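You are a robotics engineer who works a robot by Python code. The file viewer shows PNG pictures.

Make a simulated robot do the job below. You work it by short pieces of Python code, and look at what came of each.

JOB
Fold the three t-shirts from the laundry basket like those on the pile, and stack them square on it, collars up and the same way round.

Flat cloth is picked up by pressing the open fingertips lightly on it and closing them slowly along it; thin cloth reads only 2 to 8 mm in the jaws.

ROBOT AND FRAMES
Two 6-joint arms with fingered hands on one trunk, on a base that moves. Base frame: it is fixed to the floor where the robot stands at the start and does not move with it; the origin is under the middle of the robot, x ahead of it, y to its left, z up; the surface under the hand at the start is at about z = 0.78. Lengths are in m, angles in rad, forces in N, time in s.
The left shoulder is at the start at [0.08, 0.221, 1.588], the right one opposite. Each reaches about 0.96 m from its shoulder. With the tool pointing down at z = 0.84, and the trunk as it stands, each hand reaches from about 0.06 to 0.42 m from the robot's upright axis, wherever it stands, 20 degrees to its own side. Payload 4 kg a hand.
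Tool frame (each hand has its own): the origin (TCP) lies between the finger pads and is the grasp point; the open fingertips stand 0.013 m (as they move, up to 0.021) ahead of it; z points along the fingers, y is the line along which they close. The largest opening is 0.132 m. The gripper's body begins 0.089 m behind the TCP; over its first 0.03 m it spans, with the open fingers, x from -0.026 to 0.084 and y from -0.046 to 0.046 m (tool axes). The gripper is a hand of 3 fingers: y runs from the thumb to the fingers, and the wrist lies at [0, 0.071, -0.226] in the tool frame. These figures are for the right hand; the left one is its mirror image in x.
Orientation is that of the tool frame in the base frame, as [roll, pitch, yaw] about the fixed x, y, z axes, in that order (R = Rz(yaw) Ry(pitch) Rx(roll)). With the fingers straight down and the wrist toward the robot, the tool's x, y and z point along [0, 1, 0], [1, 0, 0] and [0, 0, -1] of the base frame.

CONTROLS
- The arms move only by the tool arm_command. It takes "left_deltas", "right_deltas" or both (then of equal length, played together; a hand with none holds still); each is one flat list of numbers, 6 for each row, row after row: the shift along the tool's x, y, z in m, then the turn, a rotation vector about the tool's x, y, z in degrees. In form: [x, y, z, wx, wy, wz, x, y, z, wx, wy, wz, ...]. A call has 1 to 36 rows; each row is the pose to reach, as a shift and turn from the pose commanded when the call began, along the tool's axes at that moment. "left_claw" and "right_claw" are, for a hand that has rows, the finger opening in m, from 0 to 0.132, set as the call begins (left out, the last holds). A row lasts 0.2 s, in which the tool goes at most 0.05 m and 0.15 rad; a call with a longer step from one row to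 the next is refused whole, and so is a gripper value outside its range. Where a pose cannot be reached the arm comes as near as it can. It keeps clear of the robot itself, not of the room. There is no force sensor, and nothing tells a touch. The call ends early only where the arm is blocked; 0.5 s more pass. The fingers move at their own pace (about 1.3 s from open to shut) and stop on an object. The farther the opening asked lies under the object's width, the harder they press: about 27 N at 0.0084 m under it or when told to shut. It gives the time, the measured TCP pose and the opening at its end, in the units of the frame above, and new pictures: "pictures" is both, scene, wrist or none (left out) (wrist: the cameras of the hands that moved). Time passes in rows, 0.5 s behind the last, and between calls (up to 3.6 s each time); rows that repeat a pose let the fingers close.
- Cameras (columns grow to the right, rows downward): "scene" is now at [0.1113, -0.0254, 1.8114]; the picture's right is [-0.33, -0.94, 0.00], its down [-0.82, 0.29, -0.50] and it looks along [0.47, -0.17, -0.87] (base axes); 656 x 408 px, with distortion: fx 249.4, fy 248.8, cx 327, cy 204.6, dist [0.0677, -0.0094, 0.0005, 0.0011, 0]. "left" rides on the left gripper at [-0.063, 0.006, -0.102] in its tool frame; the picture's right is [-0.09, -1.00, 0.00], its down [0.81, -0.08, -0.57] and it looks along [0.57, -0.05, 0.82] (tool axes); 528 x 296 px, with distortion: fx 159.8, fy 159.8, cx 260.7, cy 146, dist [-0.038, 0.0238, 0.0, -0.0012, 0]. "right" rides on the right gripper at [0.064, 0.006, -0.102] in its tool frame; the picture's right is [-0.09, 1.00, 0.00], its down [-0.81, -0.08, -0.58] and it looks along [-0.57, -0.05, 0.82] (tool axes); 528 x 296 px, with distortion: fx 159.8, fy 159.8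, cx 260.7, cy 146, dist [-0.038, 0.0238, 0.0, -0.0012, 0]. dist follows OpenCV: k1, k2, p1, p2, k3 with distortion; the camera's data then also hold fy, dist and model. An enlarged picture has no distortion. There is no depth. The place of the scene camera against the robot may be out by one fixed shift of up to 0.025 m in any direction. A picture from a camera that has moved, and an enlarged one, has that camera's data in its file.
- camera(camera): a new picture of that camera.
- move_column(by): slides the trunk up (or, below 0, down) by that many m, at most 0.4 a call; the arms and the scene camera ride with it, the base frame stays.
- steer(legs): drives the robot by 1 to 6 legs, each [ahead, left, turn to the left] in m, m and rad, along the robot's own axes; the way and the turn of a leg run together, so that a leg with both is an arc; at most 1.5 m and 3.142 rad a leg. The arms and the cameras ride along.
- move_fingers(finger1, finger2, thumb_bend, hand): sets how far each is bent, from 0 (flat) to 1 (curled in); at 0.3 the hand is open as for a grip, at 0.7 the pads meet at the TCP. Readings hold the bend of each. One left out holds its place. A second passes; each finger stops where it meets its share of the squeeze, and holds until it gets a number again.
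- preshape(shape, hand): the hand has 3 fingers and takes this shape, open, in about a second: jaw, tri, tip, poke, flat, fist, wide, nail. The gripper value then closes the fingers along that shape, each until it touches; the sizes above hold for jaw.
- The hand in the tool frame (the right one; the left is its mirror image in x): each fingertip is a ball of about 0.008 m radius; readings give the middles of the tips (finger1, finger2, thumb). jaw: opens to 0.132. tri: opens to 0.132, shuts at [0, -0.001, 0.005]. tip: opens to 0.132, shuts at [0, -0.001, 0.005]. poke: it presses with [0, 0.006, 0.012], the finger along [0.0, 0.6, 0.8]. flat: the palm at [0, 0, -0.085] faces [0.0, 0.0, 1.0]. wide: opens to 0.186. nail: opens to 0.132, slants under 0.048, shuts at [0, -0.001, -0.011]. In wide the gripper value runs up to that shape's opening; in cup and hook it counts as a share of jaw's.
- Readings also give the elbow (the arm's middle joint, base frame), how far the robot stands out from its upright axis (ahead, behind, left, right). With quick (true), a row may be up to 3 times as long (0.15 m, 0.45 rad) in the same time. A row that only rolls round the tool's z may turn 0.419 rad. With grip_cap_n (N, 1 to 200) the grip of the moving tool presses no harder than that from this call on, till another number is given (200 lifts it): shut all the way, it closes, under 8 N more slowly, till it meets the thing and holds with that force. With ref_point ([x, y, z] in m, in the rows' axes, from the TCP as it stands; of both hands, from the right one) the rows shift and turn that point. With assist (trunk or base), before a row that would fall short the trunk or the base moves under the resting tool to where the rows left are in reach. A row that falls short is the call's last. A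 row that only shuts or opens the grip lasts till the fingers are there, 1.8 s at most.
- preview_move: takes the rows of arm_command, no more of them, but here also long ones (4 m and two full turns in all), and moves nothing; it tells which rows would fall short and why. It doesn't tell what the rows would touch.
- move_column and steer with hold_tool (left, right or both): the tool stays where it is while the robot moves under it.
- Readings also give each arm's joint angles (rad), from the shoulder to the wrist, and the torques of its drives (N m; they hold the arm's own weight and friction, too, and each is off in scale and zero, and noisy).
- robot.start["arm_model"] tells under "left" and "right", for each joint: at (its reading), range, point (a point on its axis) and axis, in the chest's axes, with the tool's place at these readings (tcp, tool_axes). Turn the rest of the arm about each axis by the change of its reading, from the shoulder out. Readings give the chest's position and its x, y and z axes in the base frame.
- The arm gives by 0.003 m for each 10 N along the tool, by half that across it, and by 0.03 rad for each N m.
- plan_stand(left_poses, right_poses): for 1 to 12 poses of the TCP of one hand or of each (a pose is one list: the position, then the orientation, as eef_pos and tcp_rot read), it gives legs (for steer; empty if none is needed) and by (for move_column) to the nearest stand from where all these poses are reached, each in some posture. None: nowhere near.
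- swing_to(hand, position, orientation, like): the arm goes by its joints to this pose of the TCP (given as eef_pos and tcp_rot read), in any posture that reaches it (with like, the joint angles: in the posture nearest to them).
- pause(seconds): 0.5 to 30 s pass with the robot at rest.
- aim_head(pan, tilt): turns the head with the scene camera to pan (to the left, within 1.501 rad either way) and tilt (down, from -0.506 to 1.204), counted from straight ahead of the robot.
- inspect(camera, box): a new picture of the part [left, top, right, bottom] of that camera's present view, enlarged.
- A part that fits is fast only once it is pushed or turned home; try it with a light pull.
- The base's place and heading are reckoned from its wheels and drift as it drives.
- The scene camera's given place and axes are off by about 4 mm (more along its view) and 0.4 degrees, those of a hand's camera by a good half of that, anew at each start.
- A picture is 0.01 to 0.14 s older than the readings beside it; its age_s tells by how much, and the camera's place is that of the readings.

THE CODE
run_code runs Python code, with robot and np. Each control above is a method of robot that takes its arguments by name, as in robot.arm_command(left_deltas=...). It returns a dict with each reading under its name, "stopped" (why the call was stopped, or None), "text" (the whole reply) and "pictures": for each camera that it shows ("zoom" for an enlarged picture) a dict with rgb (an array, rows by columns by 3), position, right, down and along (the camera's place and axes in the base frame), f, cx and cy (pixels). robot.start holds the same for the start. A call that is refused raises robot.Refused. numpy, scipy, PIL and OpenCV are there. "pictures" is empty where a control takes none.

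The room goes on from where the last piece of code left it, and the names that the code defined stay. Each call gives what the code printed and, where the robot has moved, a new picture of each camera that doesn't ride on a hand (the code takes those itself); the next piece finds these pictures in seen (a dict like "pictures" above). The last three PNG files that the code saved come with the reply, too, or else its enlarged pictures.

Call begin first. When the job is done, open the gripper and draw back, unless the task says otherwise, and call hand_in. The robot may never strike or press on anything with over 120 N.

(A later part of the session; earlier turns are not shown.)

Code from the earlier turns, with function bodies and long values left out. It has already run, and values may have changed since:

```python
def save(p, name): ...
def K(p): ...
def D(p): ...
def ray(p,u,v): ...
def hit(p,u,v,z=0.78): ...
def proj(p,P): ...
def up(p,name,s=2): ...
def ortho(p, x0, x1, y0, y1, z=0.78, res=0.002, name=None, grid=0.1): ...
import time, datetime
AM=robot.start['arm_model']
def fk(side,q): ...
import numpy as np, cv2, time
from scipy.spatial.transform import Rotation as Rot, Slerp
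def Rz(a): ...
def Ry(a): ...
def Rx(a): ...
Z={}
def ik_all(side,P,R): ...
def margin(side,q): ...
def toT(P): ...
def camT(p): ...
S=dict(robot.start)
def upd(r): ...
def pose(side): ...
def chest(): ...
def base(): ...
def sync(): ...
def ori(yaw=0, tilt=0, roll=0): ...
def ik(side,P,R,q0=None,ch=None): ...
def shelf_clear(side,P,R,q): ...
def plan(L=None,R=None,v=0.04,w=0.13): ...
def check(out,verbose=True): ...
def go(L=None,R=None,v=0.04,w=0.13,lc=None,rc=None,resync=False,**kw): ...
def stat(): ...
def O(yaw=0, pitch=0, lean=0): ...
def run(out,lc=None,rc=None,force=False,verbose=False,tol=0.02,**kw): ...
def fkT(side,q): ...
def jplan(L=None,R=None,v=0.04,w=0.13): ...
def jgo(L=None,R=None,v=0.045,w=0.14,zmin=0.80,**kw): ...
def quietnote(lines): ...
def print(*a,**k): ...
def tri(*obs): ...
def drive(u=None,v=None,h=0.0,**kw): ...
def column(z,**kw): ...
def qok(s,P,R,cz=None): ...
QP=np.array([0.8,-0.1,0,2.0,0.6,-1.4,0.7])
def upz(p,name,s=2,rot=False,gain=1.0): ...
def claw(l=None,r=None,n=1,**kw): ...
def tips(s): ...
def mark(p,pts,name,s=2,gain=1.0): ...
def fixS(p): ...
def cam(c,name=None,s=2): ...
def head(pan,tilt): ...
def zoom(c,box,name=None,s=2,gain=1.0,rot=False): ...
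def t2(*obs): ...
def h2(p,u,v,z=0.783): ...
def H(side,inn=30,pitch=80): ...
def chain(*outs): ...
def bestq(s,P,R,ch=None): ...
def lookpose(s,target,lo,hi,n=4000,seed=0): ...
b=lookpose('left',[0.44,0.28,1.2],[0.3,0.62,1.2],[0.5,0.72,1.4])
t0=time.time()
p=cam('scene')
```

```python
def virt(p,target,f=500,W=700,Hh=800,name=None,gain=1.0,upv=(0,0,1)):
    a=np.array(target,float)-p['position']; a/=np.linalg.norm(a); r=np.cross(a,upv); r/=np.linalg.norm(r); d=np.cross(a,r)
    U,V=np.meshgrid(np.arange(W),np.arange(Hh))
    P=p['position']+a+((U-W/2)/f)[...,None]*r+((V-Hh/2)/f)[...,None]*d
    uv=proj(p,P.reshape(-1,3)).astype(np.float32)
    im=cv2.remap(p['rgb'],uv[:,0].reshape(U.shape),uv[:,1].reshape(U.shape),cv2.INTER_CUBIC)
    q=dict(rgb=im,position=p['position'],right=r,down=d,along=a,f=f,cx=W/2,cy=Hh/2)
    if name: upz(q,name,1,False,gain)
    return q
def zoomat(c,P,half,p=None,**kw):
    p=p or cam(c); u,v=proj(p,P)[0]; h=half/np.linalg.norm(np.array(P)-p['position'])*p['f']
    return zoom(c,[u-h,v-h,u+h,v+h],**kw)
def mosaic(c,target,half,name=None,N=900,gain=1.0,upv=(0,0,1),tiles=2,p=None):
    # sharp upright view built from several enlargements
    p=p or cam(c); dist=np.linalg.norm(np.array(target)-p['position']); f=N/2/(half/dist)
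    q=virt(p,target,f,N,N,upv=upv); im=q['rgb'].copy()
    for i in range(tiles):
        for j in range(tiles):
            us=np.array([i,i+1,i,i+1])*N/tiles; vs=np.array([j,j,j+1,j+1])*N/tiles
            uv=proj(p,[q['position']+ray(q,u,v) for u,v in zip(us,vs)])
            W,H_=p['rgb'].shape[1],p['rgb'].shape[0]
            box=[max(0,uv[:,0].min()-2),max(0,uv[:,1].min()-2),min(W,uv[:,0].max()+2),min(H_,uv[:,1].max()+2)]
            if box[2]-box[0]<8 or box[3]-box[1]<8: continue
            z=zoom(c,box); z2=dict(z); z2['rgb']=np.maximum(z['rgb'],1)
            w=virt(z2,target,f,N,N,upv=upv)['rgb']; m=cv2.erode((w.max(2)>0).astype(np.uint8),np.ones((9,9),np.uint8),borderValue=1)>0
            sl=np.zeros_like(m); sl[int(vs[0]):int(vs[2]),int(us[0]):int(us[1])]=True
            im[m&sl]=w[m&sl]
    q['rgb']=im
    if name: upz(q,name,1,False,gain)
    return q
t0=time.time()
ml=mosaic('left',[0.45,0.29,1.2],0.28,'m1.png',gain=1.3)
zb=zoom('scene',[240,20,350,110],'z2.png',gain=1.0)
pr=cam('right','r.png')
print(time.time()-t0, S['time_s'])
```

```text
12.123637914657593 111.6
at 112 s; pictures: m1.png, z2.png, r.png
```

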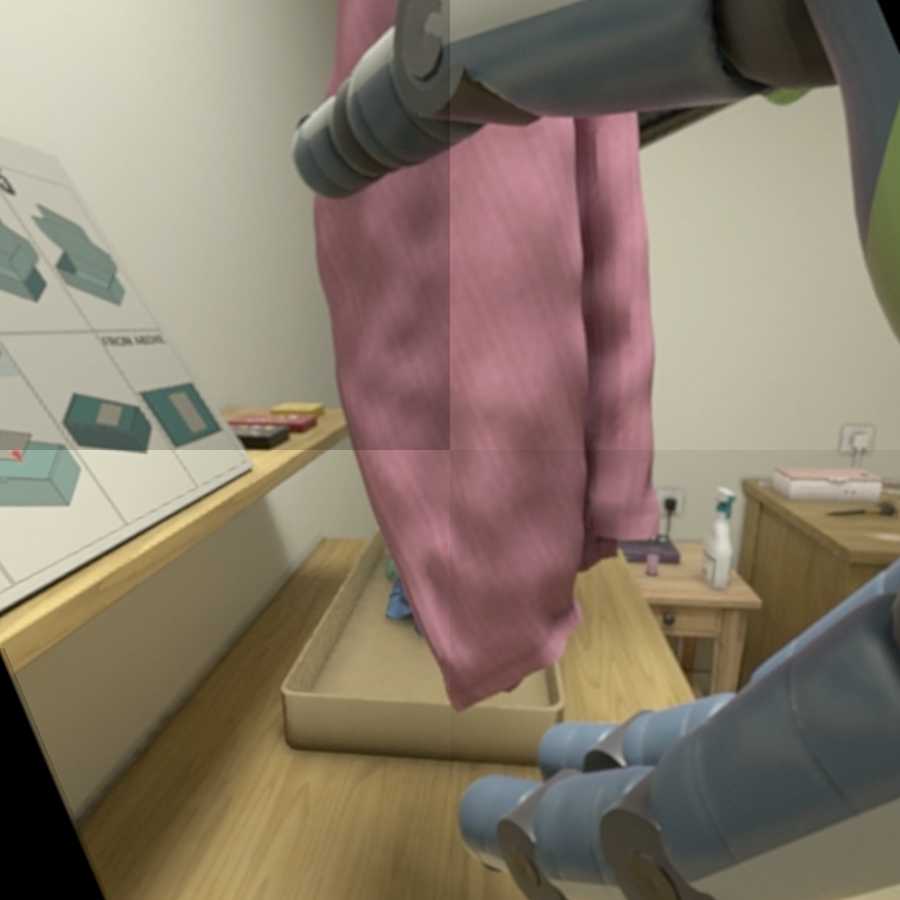

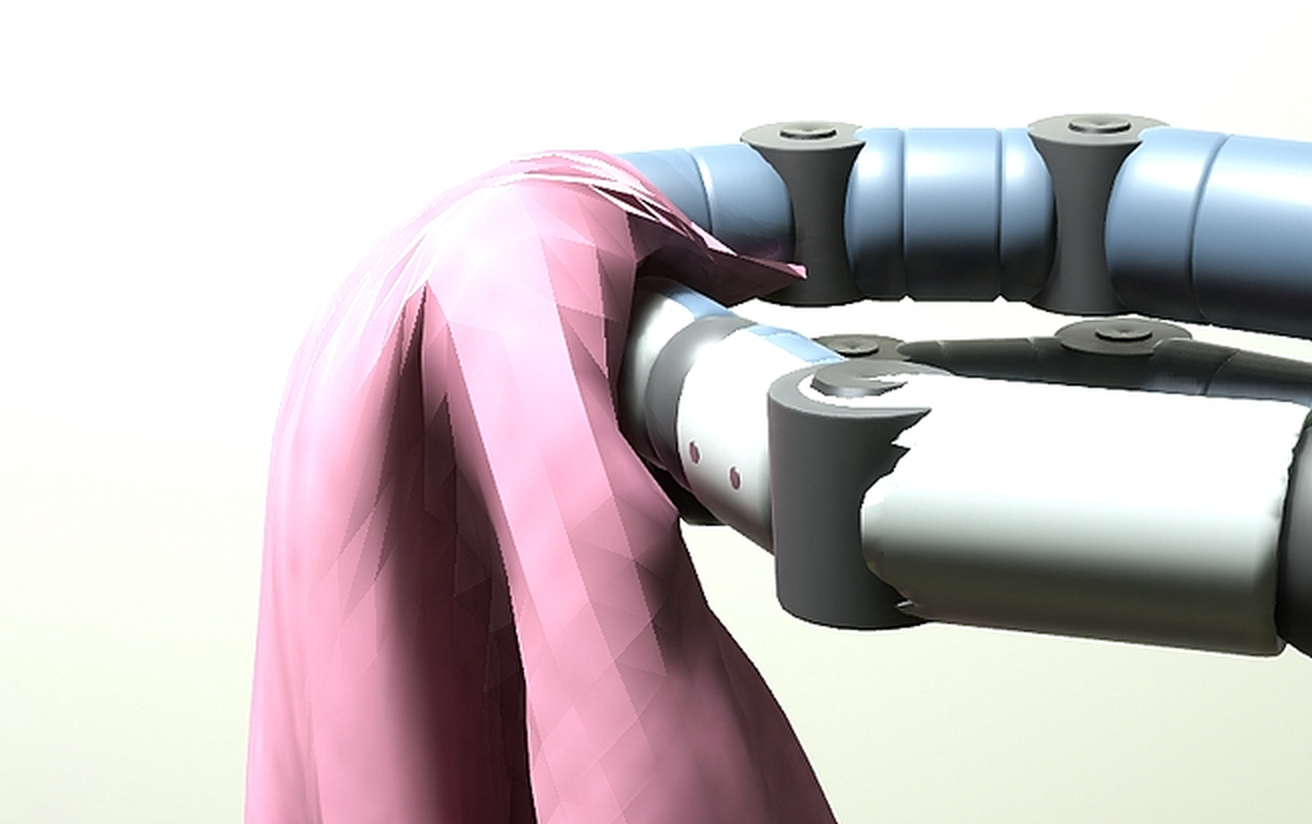

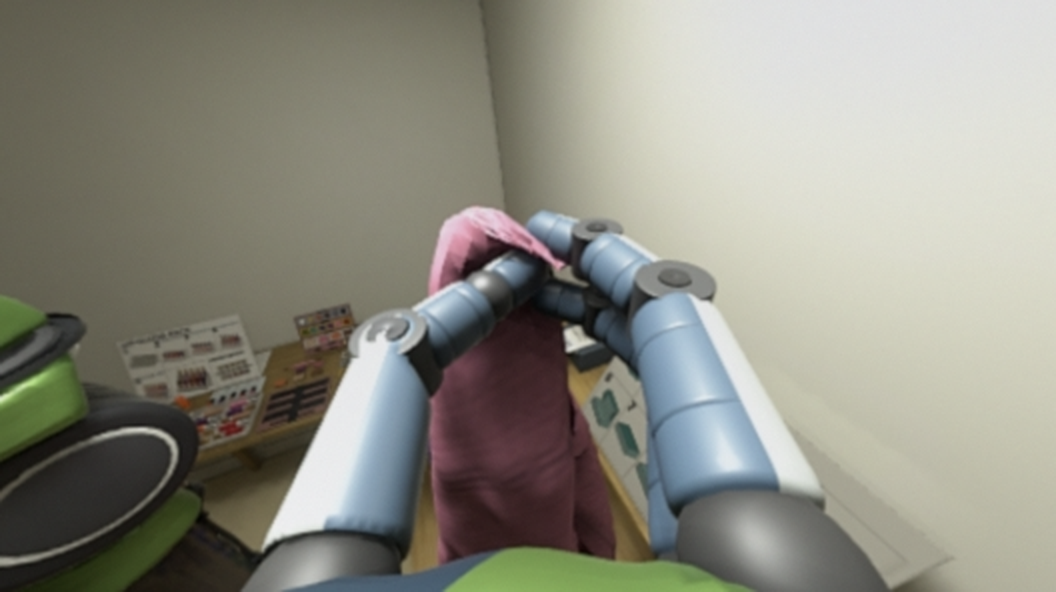

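```python
t0=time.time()
def clock(): print('wall',round(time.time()-t0),'sim',S['time_s'],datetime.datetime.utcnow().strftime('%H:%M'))
jgo(L=fkT('left',QP),v=0.048,w=0.145)
drive(0.0,0.42); stat()
for P,inn,pit in (([0.42,0.66,1.56],80,85),([0.42,0.55,1.36],60,75),([0.42,0.35,1.16],30,55),([0.42,0.2,1.02],15,40)): print(qok('right',P,H('right',inn,pit)))
o=plan(R=[([0.42,0.66,1.58],H('right',80,85)),([0.42,0.66,1.50],H('right',80,85)),([0.42,0.52,1.36],H('right',60,75)),([0.42,0.34,1.18],H('right',30,55)),([0.42,0.2,1.06],H('right',15,45))],v=0.04)
print(check(o)); clock()
```

```text
left [0.4724 0.9642 1.1274] err [0. 0. 0.] ang 0.0 w 0.1319 q [ 0.81 -0.11  0.    2.01  0.61 -1.4   0.69]
right [0.4364 0.4761 1.7604] err [0. 0. 0.] ang 0.0 w 0.0 q [-0.09  1.    0.    2.24  1.81 -1.55  1.66]
base [-0.006  0.426  0.003] chest z 1.5873 t 118.0
(np.float64(0.38), 5, np.float64(0.138))
(np.float64(0.25), 3, np.float64(0.144))
(np.float64(0.28), 3, np.float64(0.176))
(np.float64(0.36), 5, np.float64(0.197))
  right: n=26 margin 0.18 (j3, row 16) shelf 0.122 (row 8) jump 0.10 
True
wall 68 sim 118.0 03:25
at 118 s; pictures: scene
```

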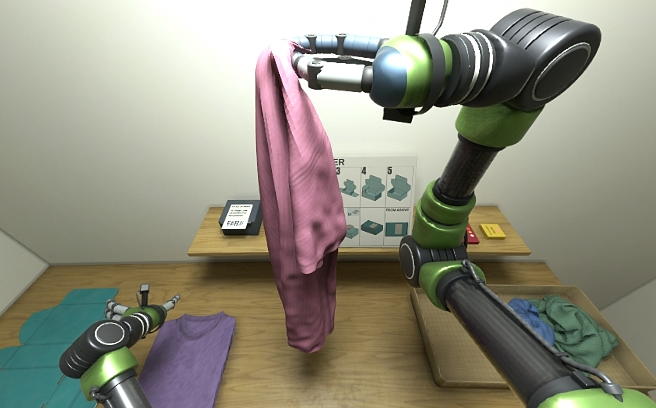

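```python
t0=time.time()
go(R=[([0.42,0.63,1.58],H('right',80,85)),([0.42,0.62,1.50],H('right',80,85)),([0.42,0.49,1.36],H('right',60,75)),([0.42,0.30,1.18],H('right',30,55)),([0.42,0.14,1.06],H('right',15,45))],v=0.04)
p=head(0,1.1)
def top(name='o.png',box=(0.1,0.85,-0.05,0.85),z=0.785,res=0.001,gain=1.0,grid=0.05,p=None):
    p=p or cam('scene'); x0,x1,y0,y1=box
    uv=proj(p,[[x,y,z] for x in(x0,x1) for y in (y0,y1)]); uv=uv[uv[:,0]>-900]
    zz=zoom('scene',[uv[:,0].min()-3,uv[:,1].min()-3,uv[:,0].max()+3,uv[:,1].max()+3])
    zz['rgb']=np.clip(255*(zz['rgb']/255.)**(1/gain),0,255).astype(np.uint8)
    ortho(zz,x0,x1,y0,y1,z,res,name,grid); return zz
zt=top(p=p); clock()
```

```text
wall 159 sim 130.0 03:28
at 130 s; pictures: scene, o.png
```

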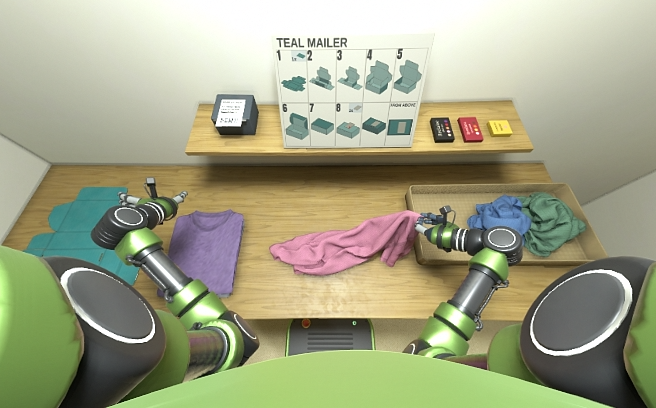

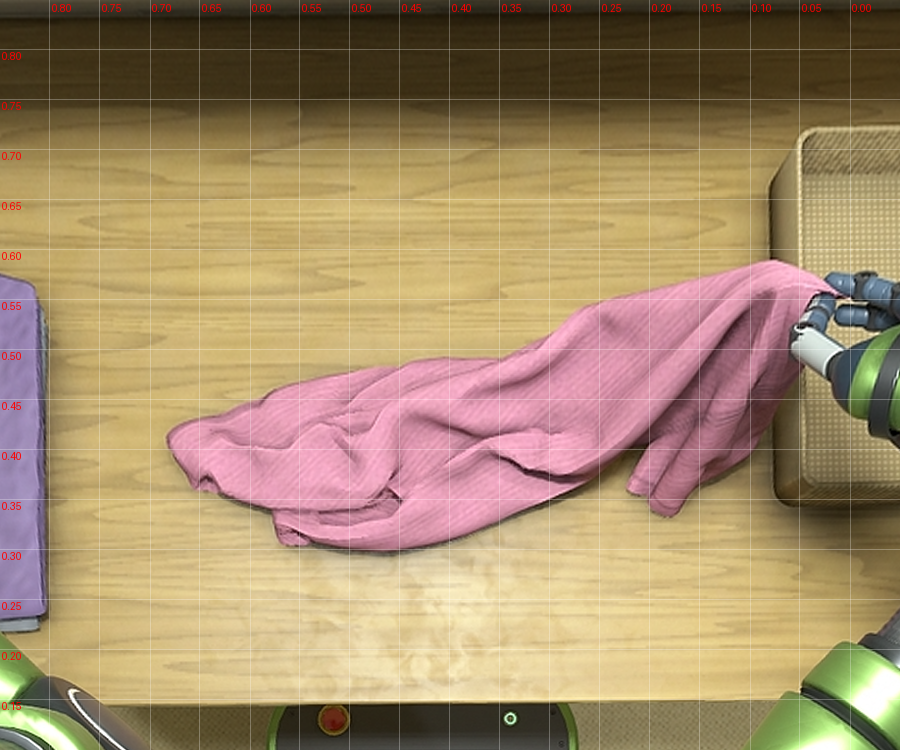

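```python
t0=time.time()
z1=zoom('scene',[265,228,345,280],'z1.png',gain=0.8)
z2=zoom('scene',[340,200,430,275],'z2.png',gain=0.8)
pr=cam('right','r.png'); clock()
```

```text
wall 5 sim 130.0 03:28
at 130 s; pictures: z1.png, z2.png, r.png
```

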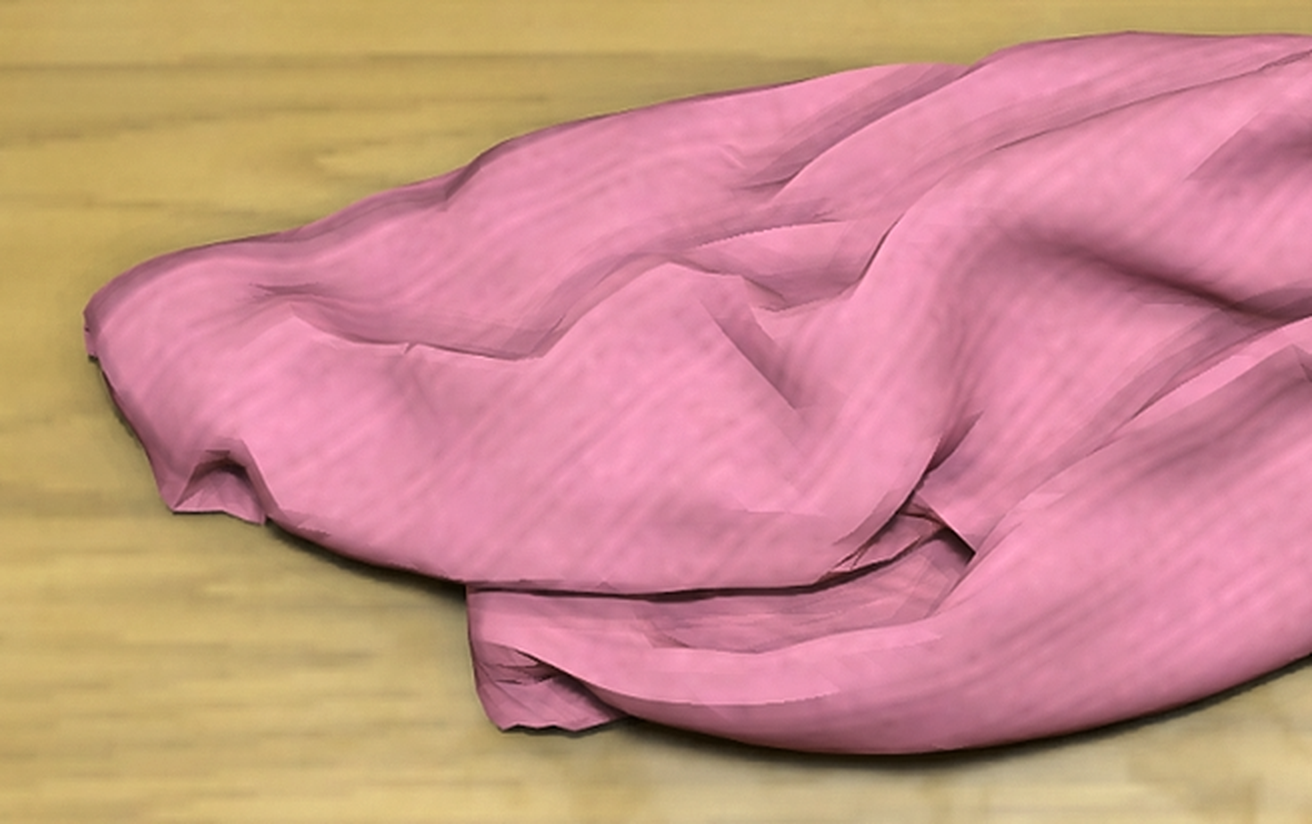

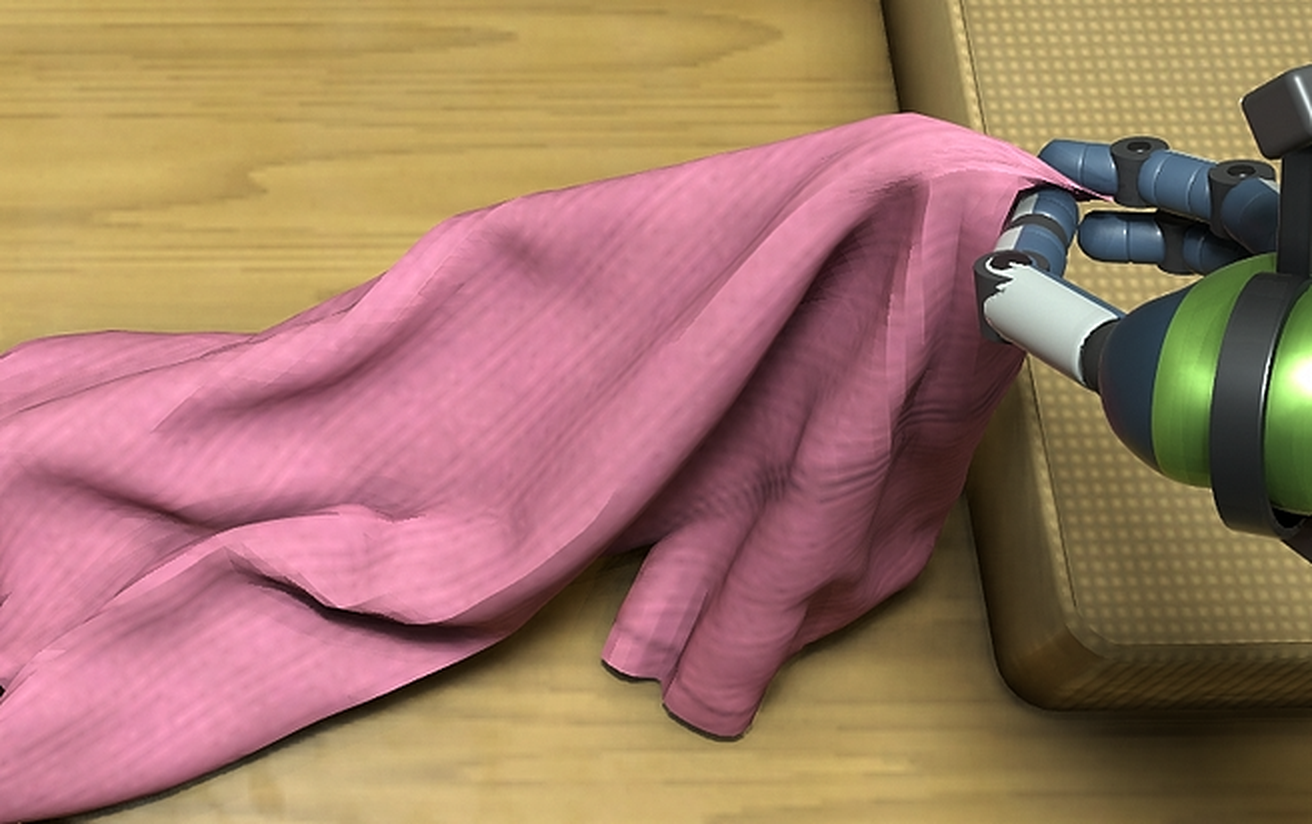

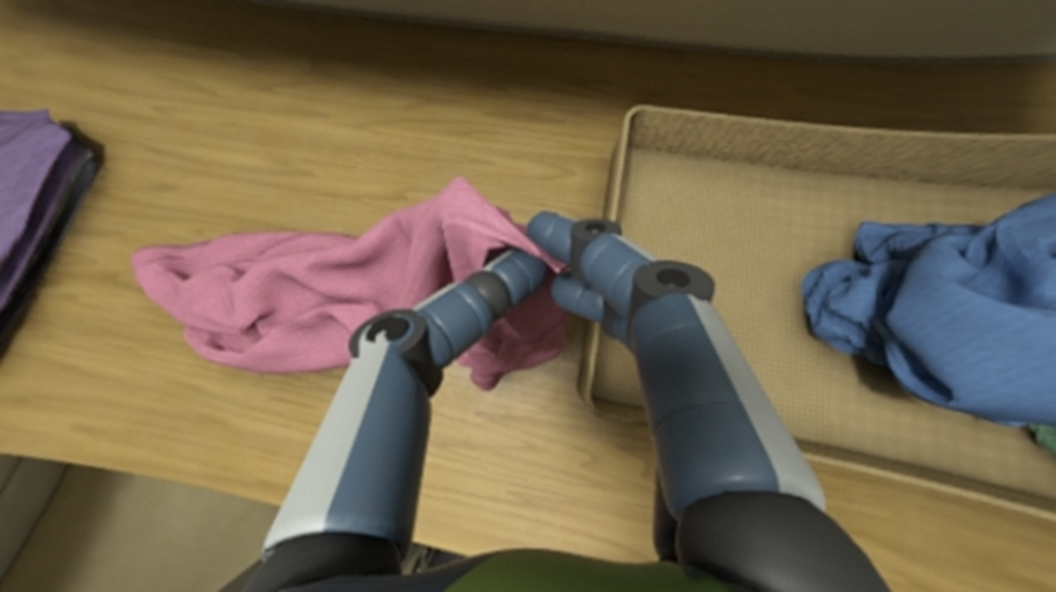

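```python
t0=time.time()
print(qok('left',[0.40,0.70,0.87],O(140,0,-10)))
jgo(L=([0.40,0.70,0.88],O(140,0,-10)),v=0.048,w=0.145)
pl=cam('left','l.png')
z1=zoomat('left',[0.37,0.61,0.79],0.08,p=pl,name='z1.png',rot=True); clock()
```

```text
(np.float64(0.81), 5, np.float64(0.206))
wall 42 sim 133.3 03:29
at 133 s; pictures: scene, l.png, z1.png
```

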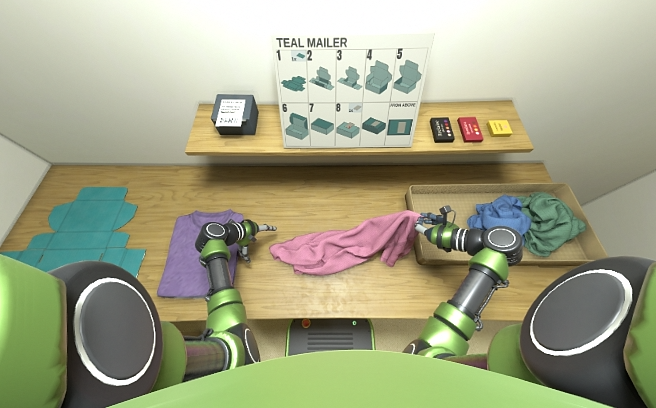

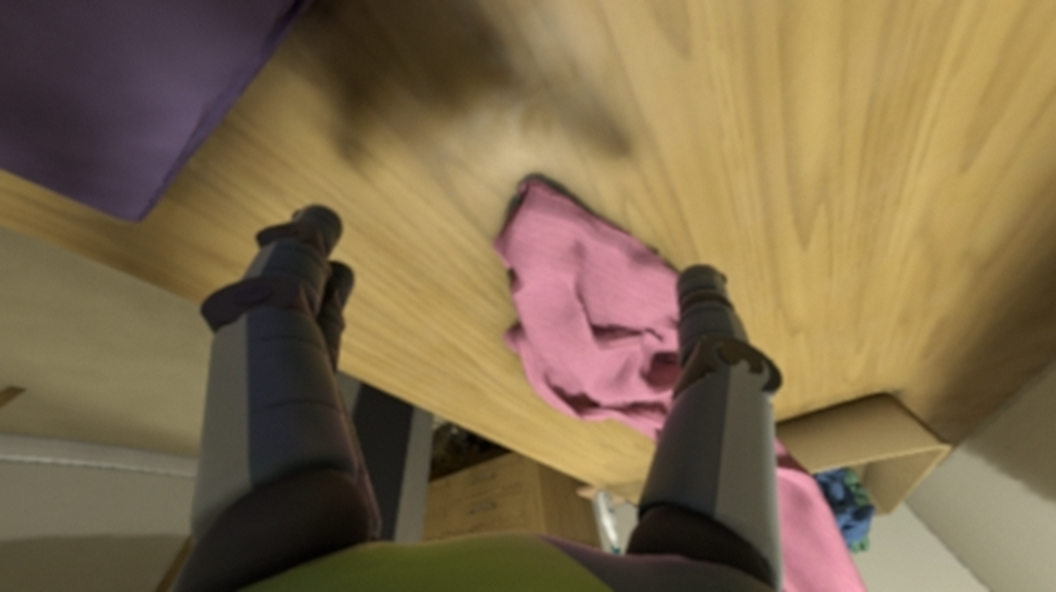

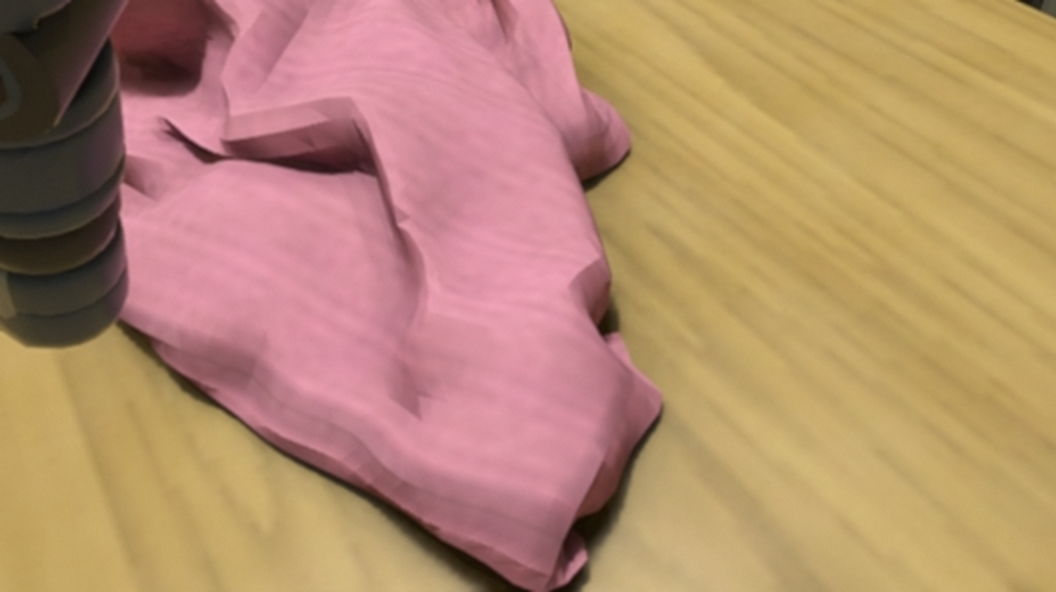

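```python
t0=time.time()
def pinch(L=None,R=None,w=0.05,hover=0.035,lift=0.06,n=3,pic=True):
    # L, R: (xyz, Rmat); hands must already be near, above
    a=lambda t,dz: None if t is None else (np.array(t[0],float)+[0,0,dz],t[1])
    go(L=None if L is None else [a(L,hover),a(L,0.008),a(L,0)],R=None if R is None else [a(R,hover),a(R,0.008),a(R,0)],v=[0.045,0.015,0.005],lc=None if L is None else w,rc=None if R is None else w)
    for s,t in(('left',L),('right',R)):
        if t is not None: print(s,'down',pose(s)[0].round(4),S[s+'_width'])
    claw(None if L is None else 0.0,None if R is None else 0.0,n=n,grip_cap_n=200)
    for s,t in(('left',L),('right',R)):
        if t is not None: print(s,'shut',S[s+'_width'],S[s+'_bend'])
    if lift:
        go(L=a(L,lift),R=a(R,lift),v=0.02)
        for s,t in(('left',L),('right',R)):
            if t is not None: print(s,'up',S[s+'_width'],S[s+'_bend'])
pinch(L=([0.400,0.662,0.794],O(110)),w=0.06,lift=0.08)
pl=cam('left','l.png'); zt=top(); clock()
```

```text
left down [0.401  0.661  0.7957] 0.0579
left shut 0.0203 [0.66, 0.66, 0.62]
left up 0.0 [0.72, 0.72, 0.67]
wall 80 sim 139.1 03:31
at 139 s; pictures: scene, l.png, o.png
```

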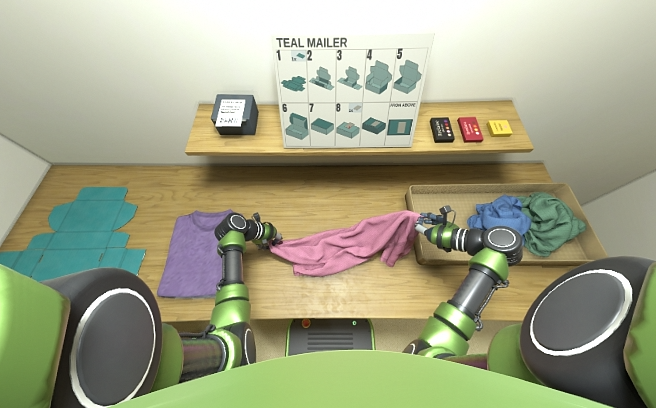

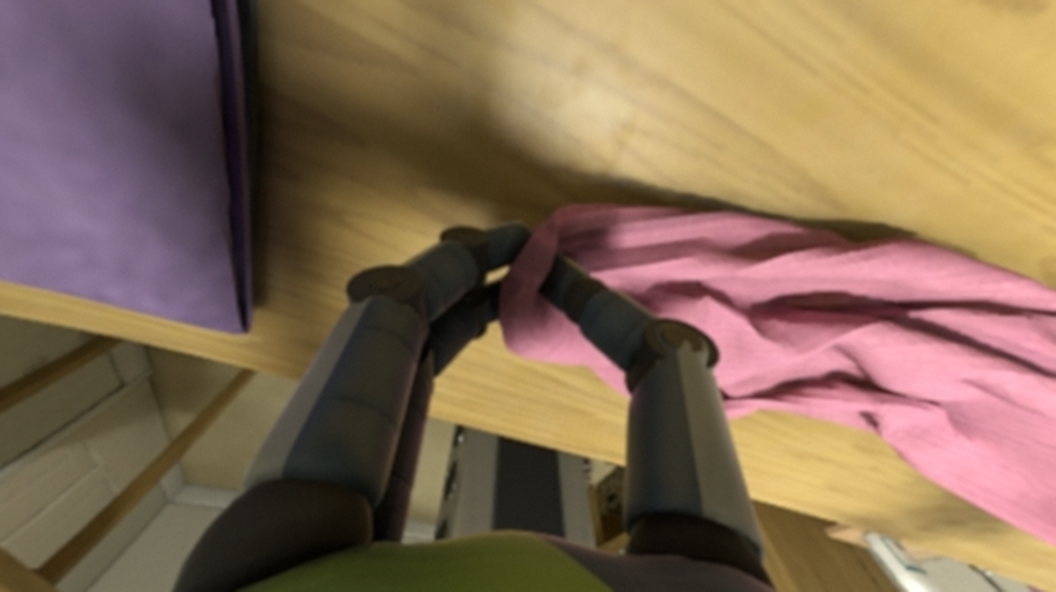

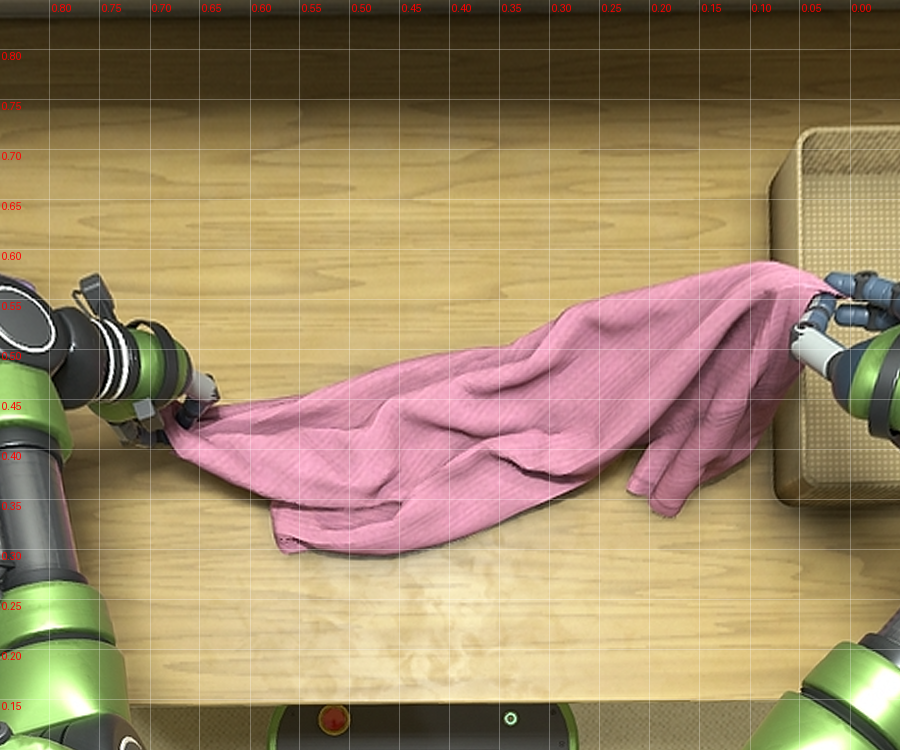

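```python
t0=time.time()
o=plan(L=[([0.43,0.70,1.08],H('left',15,45)),([0.46,0.74,1.36],H('left',45,75))],R=[([0.43,0.10,1.10],H('right',15,45)),([0.46,0.10,1.36],H('right',45,75))],v=0.045)
if check(o): run(o)
p=head(0,0.85); up(p,'s.png'); clock()
```

```text
left: n=15 margin -0.26 (j5, row 14) shelf 0.121 (row 14) jump 0.15 BAD
  right: n=15 margin -0.28 (j5, row 13) shelf 0.121 (row 14) jump 0.14 BAD
wall 20 sim 140.5 03:31
at 140 s; pictures: scene, s.png
```

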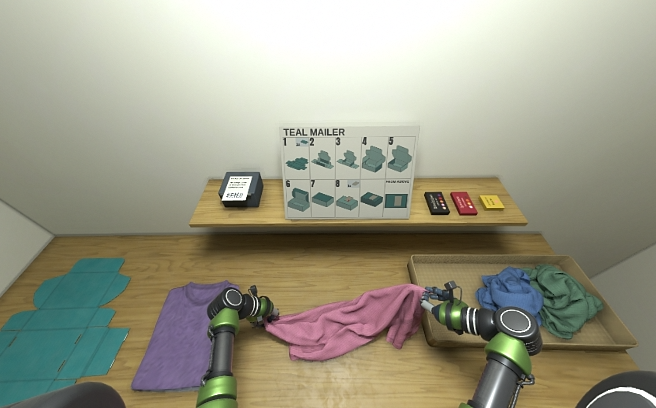

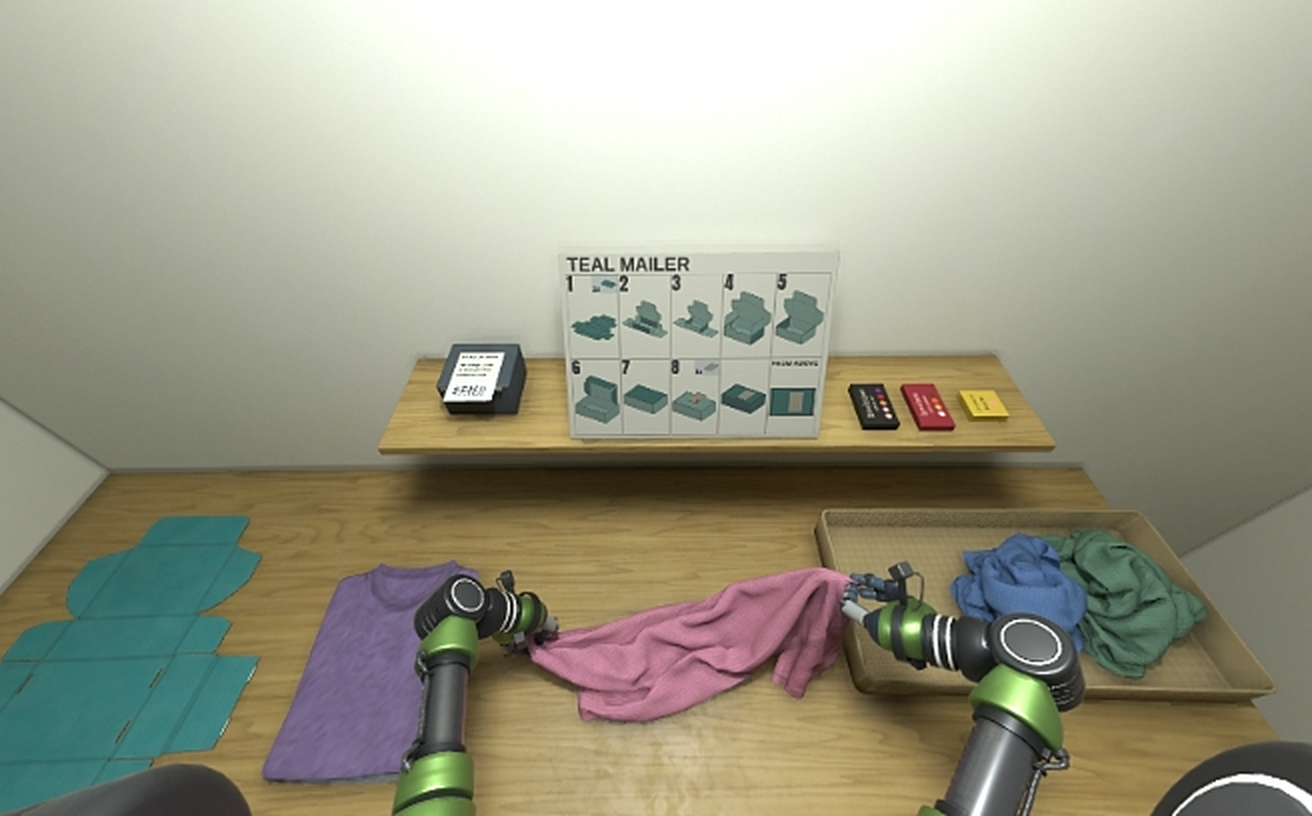

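```python
from scipy.optimize import minimize
def fit(s,P,R,m0=0.15,ch=None,wt=(1,1,1)):
    P=np.array(P,float); rg=np.array(AM[s]['range']); wt=np.array(wt,float)
    def cost(x):
        R2=Rot.from_rotvec(x).as_matrix()@R; q,m=bestq(s,P,R2,ch)
        if q is None:
            c0,C=ch if ch is not None else chest()
            return 50+20*np.linalg.norm(P+R2@Z[s]['w']-c0-C@Z[s]['pts'][1])+x@x
        mm=np.minimum(q-rg[:,0],rg[:,1]-q); mm[2]=9; mm[3]=min(rg[3,1]-q[3],q[3]-0.35)
        return (wt*x)@(wt*x)+60*np.sum(np.maximum(0,m0-mm)**2)+3*max(0,0.35-abs(q[5]))**2
    if cost(np.zeros(3))<1e-9: return (P,R)
    r=minimize(cost,np.zeros(3),method='Nelder-Mead',options=dict(xatol=2e-3,fatol=1e-4,initial_simplex=np.vstack([np.zeros(3),np.eye(3)*0.3])))
    return (P,Rot.from_rotvec(r.x).as_matrix()@R)
def Hz(s,P,**kw):
    # natural holding pose for this height
    z=P[2]-(S['chest position'][2]-1.587); pit=np.interp(z,[0.85,1.05,1.3,1.5],[5,40,70,80]); inn=np.interp(z,[0.85,1.3,1.6],[10,20,45])
    return fit(s,P,H(s,inn,pit),**kw)
o=plan(L=[Hz('left',[0.43,0.70,1.08]),Hz('left',[0.46,0.72,1.22]),Hz('left',[0.48,0.74,1.38])],R=[Hz('right',[0.43,0.10,1.10]),Hz('right',[0.46,0.11,1.22]),Hz('right',[0.48,0.10,1.38])],v=0.045)
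t0=time.time()
if check(o): run(o)
p=cam('scene','s.png'); clock()
```

```text
left: n=16 margin 0.11 (j5, row 13) shelf 0.136 (row 15) jump 0.11 
  right: n=16 margin 0.11 (j5, row 13) shelf 0.137 (row 15) jump 0.10 
wall 75 sim 144.4 03:33
at 145 s; pictures: scene, s.png
```

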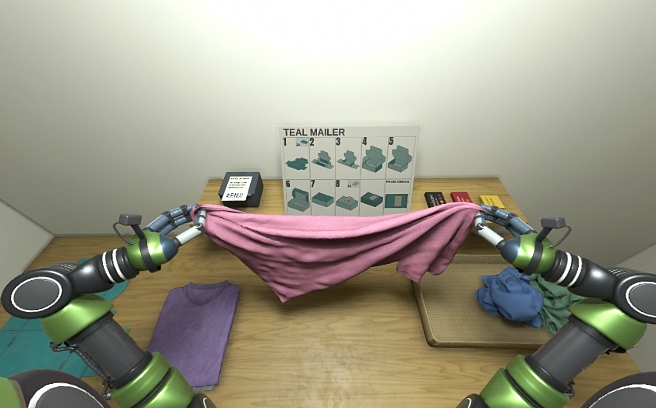

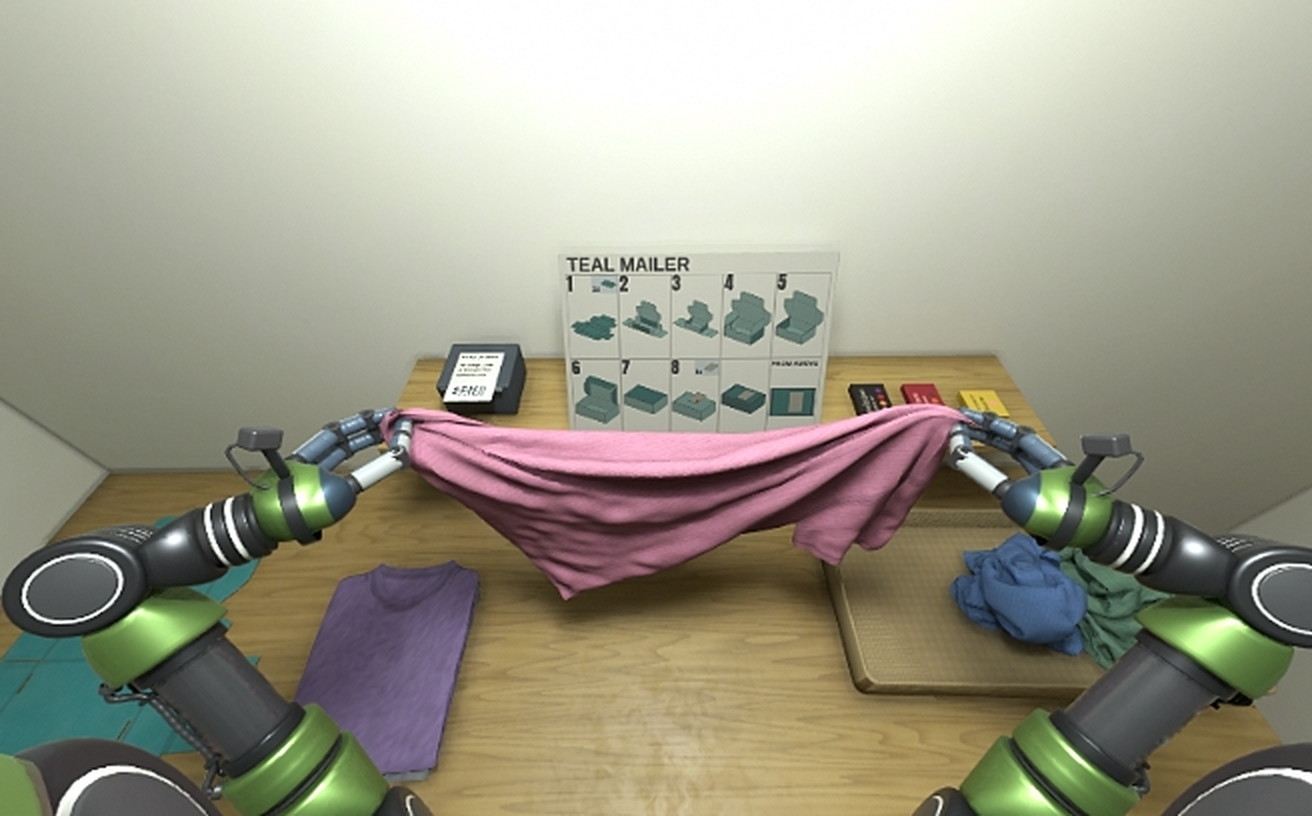

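```python
z1=zoom('scene',[385,190,495,290],'z1.png',gain=0.9)
pr=cam('right','r.png')
pl=cam('left','l.png')
```

```text
at 146 s; pictures: z1.png, r.png, l.png
```

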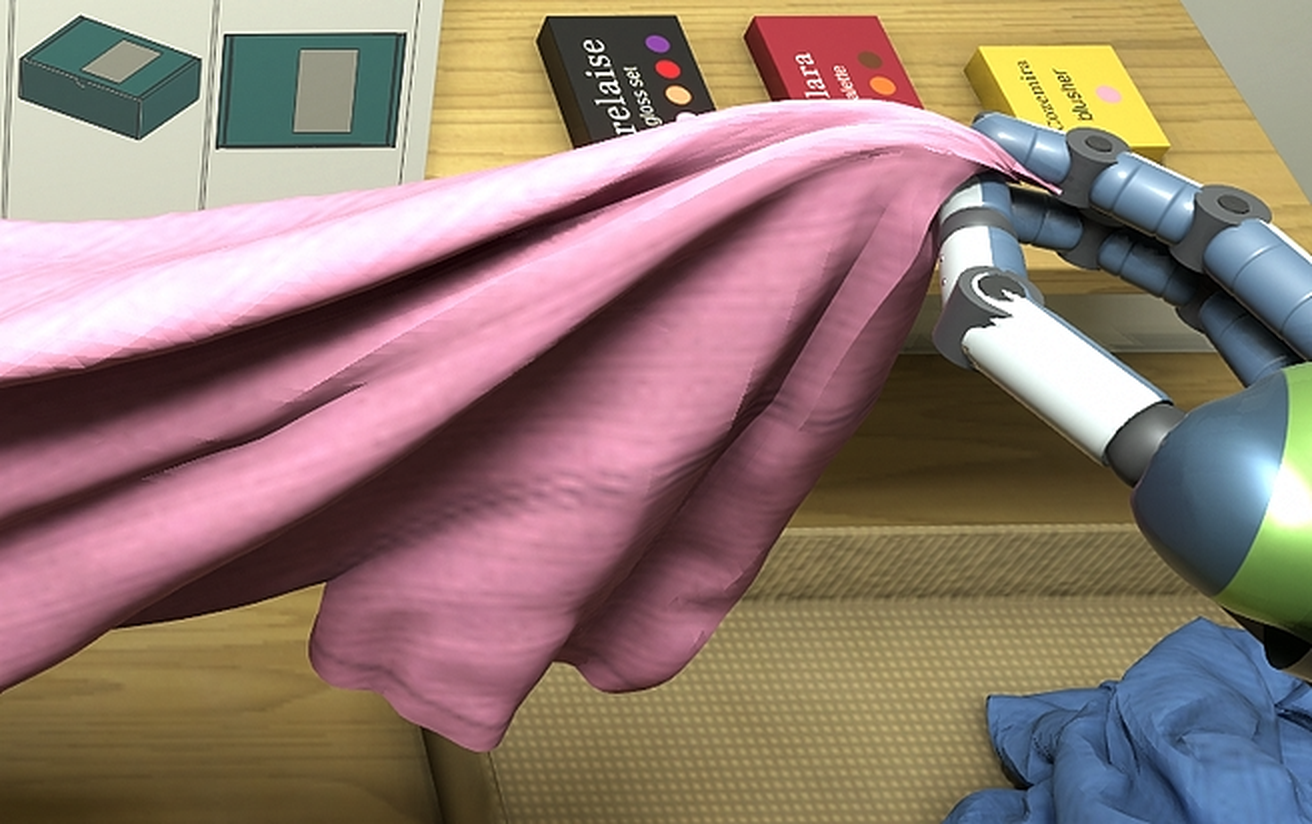

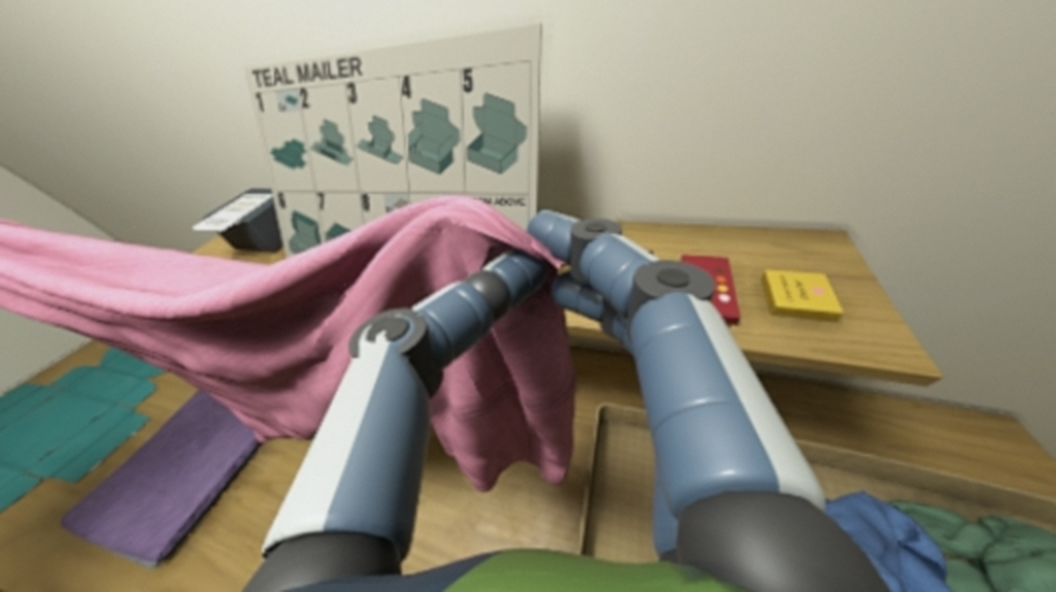

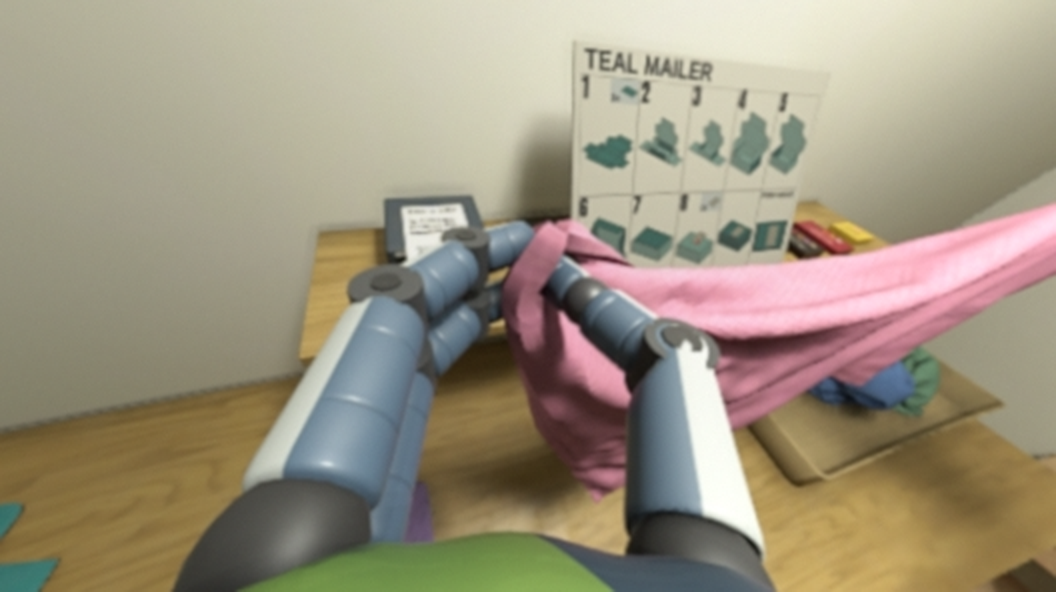

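```python
t0=time.time()
path=[(0.40,1.30),(0.36,1.18),(0.45,1.07),(0.56,0.95)]
o=plan(L=[Hz('left',[u,0.72,z]) for u,z in path],R=[Hz('right',[u,0.10,z]) for u,z in path],v=0.04)
if check(o):
    run(o); p=head(0,1.1); zt=top(p=p); clock()
```

```text
left: n=16 margin 0.10 (j5, row 4) shelf 0.030 (row 15) jump 0.17 
  right: n=16 margin 0.11 (j5, row 4) shelf 0.030 (row 15) jump 0.18 
NOTE ["left hand out of reach, approached as far as the arm can: row 5 (row 5: the arm would meet the robot's body; short by 0.008 m and 0.035 rad)"]
STOPPED None
left [0.378  0.7168 1.2477] err [-0.182  -0.0032  0.2977] ang 0.824 w 0.0 q [ 1.02 -0.5   0.    2.44  1.39 -1.91  0.53]
right [0.3795 0.0971 1.2412] err [-0.1805 -0.0029  0.2912] ang 0.812 w 0.0 q [ 1.09 -0.44  0.    2.42  1.36 -1.93  0.54]
base [-0.005  0.425  0.002] chest z 1.587 t 147.5
Traceback (most recent call last):
  File "code43", line 6, in <module>
    run(o); p=head(0,1.1); zt=top(p=p); clock()
    ~~~^^^
  File "code9", line 20, in run
    print('STOPPED',r['stopped']); stat(); sync(); raise RuntimeError('stopped')
                                                   ^^^^^^^^^^^^^^^^^^^^^^^^^^^^^
RuntimeError: stopped
at 148 s; pictures: scene
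```

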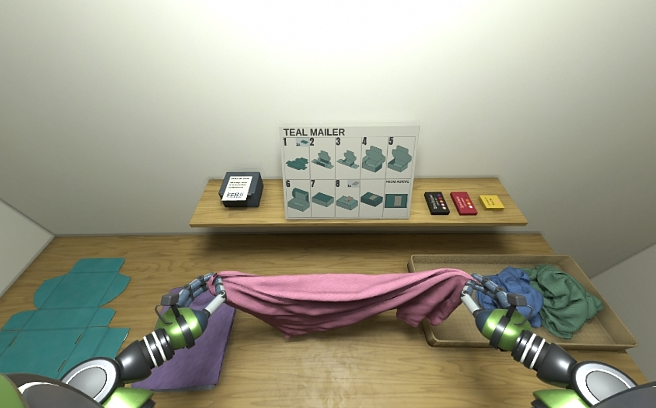

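```python
t0=time.time()
for s in('left','right'): AM[s]['range'][1][0]=-0.47
drive(-0.10,0.42)
path=[(0.31,1.18),(0.41,1.07),(0.54,0.96)]
o=plan(L=[Hz('left',[u,0.72,z]) for u,z in path],R=[Hz('right',[u,0.11,z]) for u,z in path],v=0.04)
if check(o):
    run(o); p=head(0,1.1); zt=top(p=p); clock()
```

```text
left: n=13 margin 0.00 (j1, row 0) shelf 0.046 (row 12) jump 0.23 
  right: n=13 margin 0.04 (j1, row 0) shelf 0.046 (row 12) jump 0.23 
NOTE ["left hand out of reach, approached as far as the arm can: row 1 (row 1: the arm would meet the robot's body; short by 0.017 m and 0.105 rad)"]
STOPPED None
left [0.2873 0.7099 1.2467] err [-0.2527 -0.0101  0.2867] ang 0.785 w 0.0 q [ 1.01 -0.5   0.    2.45  1.38 -1.91  0.54]
right [0.2909 0.0935 1.2264] err [-0.2491 -0.0165  0.2664] ang 0.689 w 0.0 q [ 1.02 -0.43  0.    2.42  1.29 -1.91  0.64]
base [-0.097  0.422 -0.006] chest z 1.5881 t 153.2
Traceback (most recent call last):
  File "code44", line 8, in <module>
    run(o); p=head(0,1.1); zt=top(p=p); clock()
    ~~~^^^
  File "code9", line 20, in run
    print('STOPPED',r['stopped']); stat(); sync(); raise RuntimeError('stopped')
                                                   ^^^^^^^^^^^^^^^^^^^^^^^^^^^^^
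RuntimeError: stopped
at 153 s; pictures: scene
```

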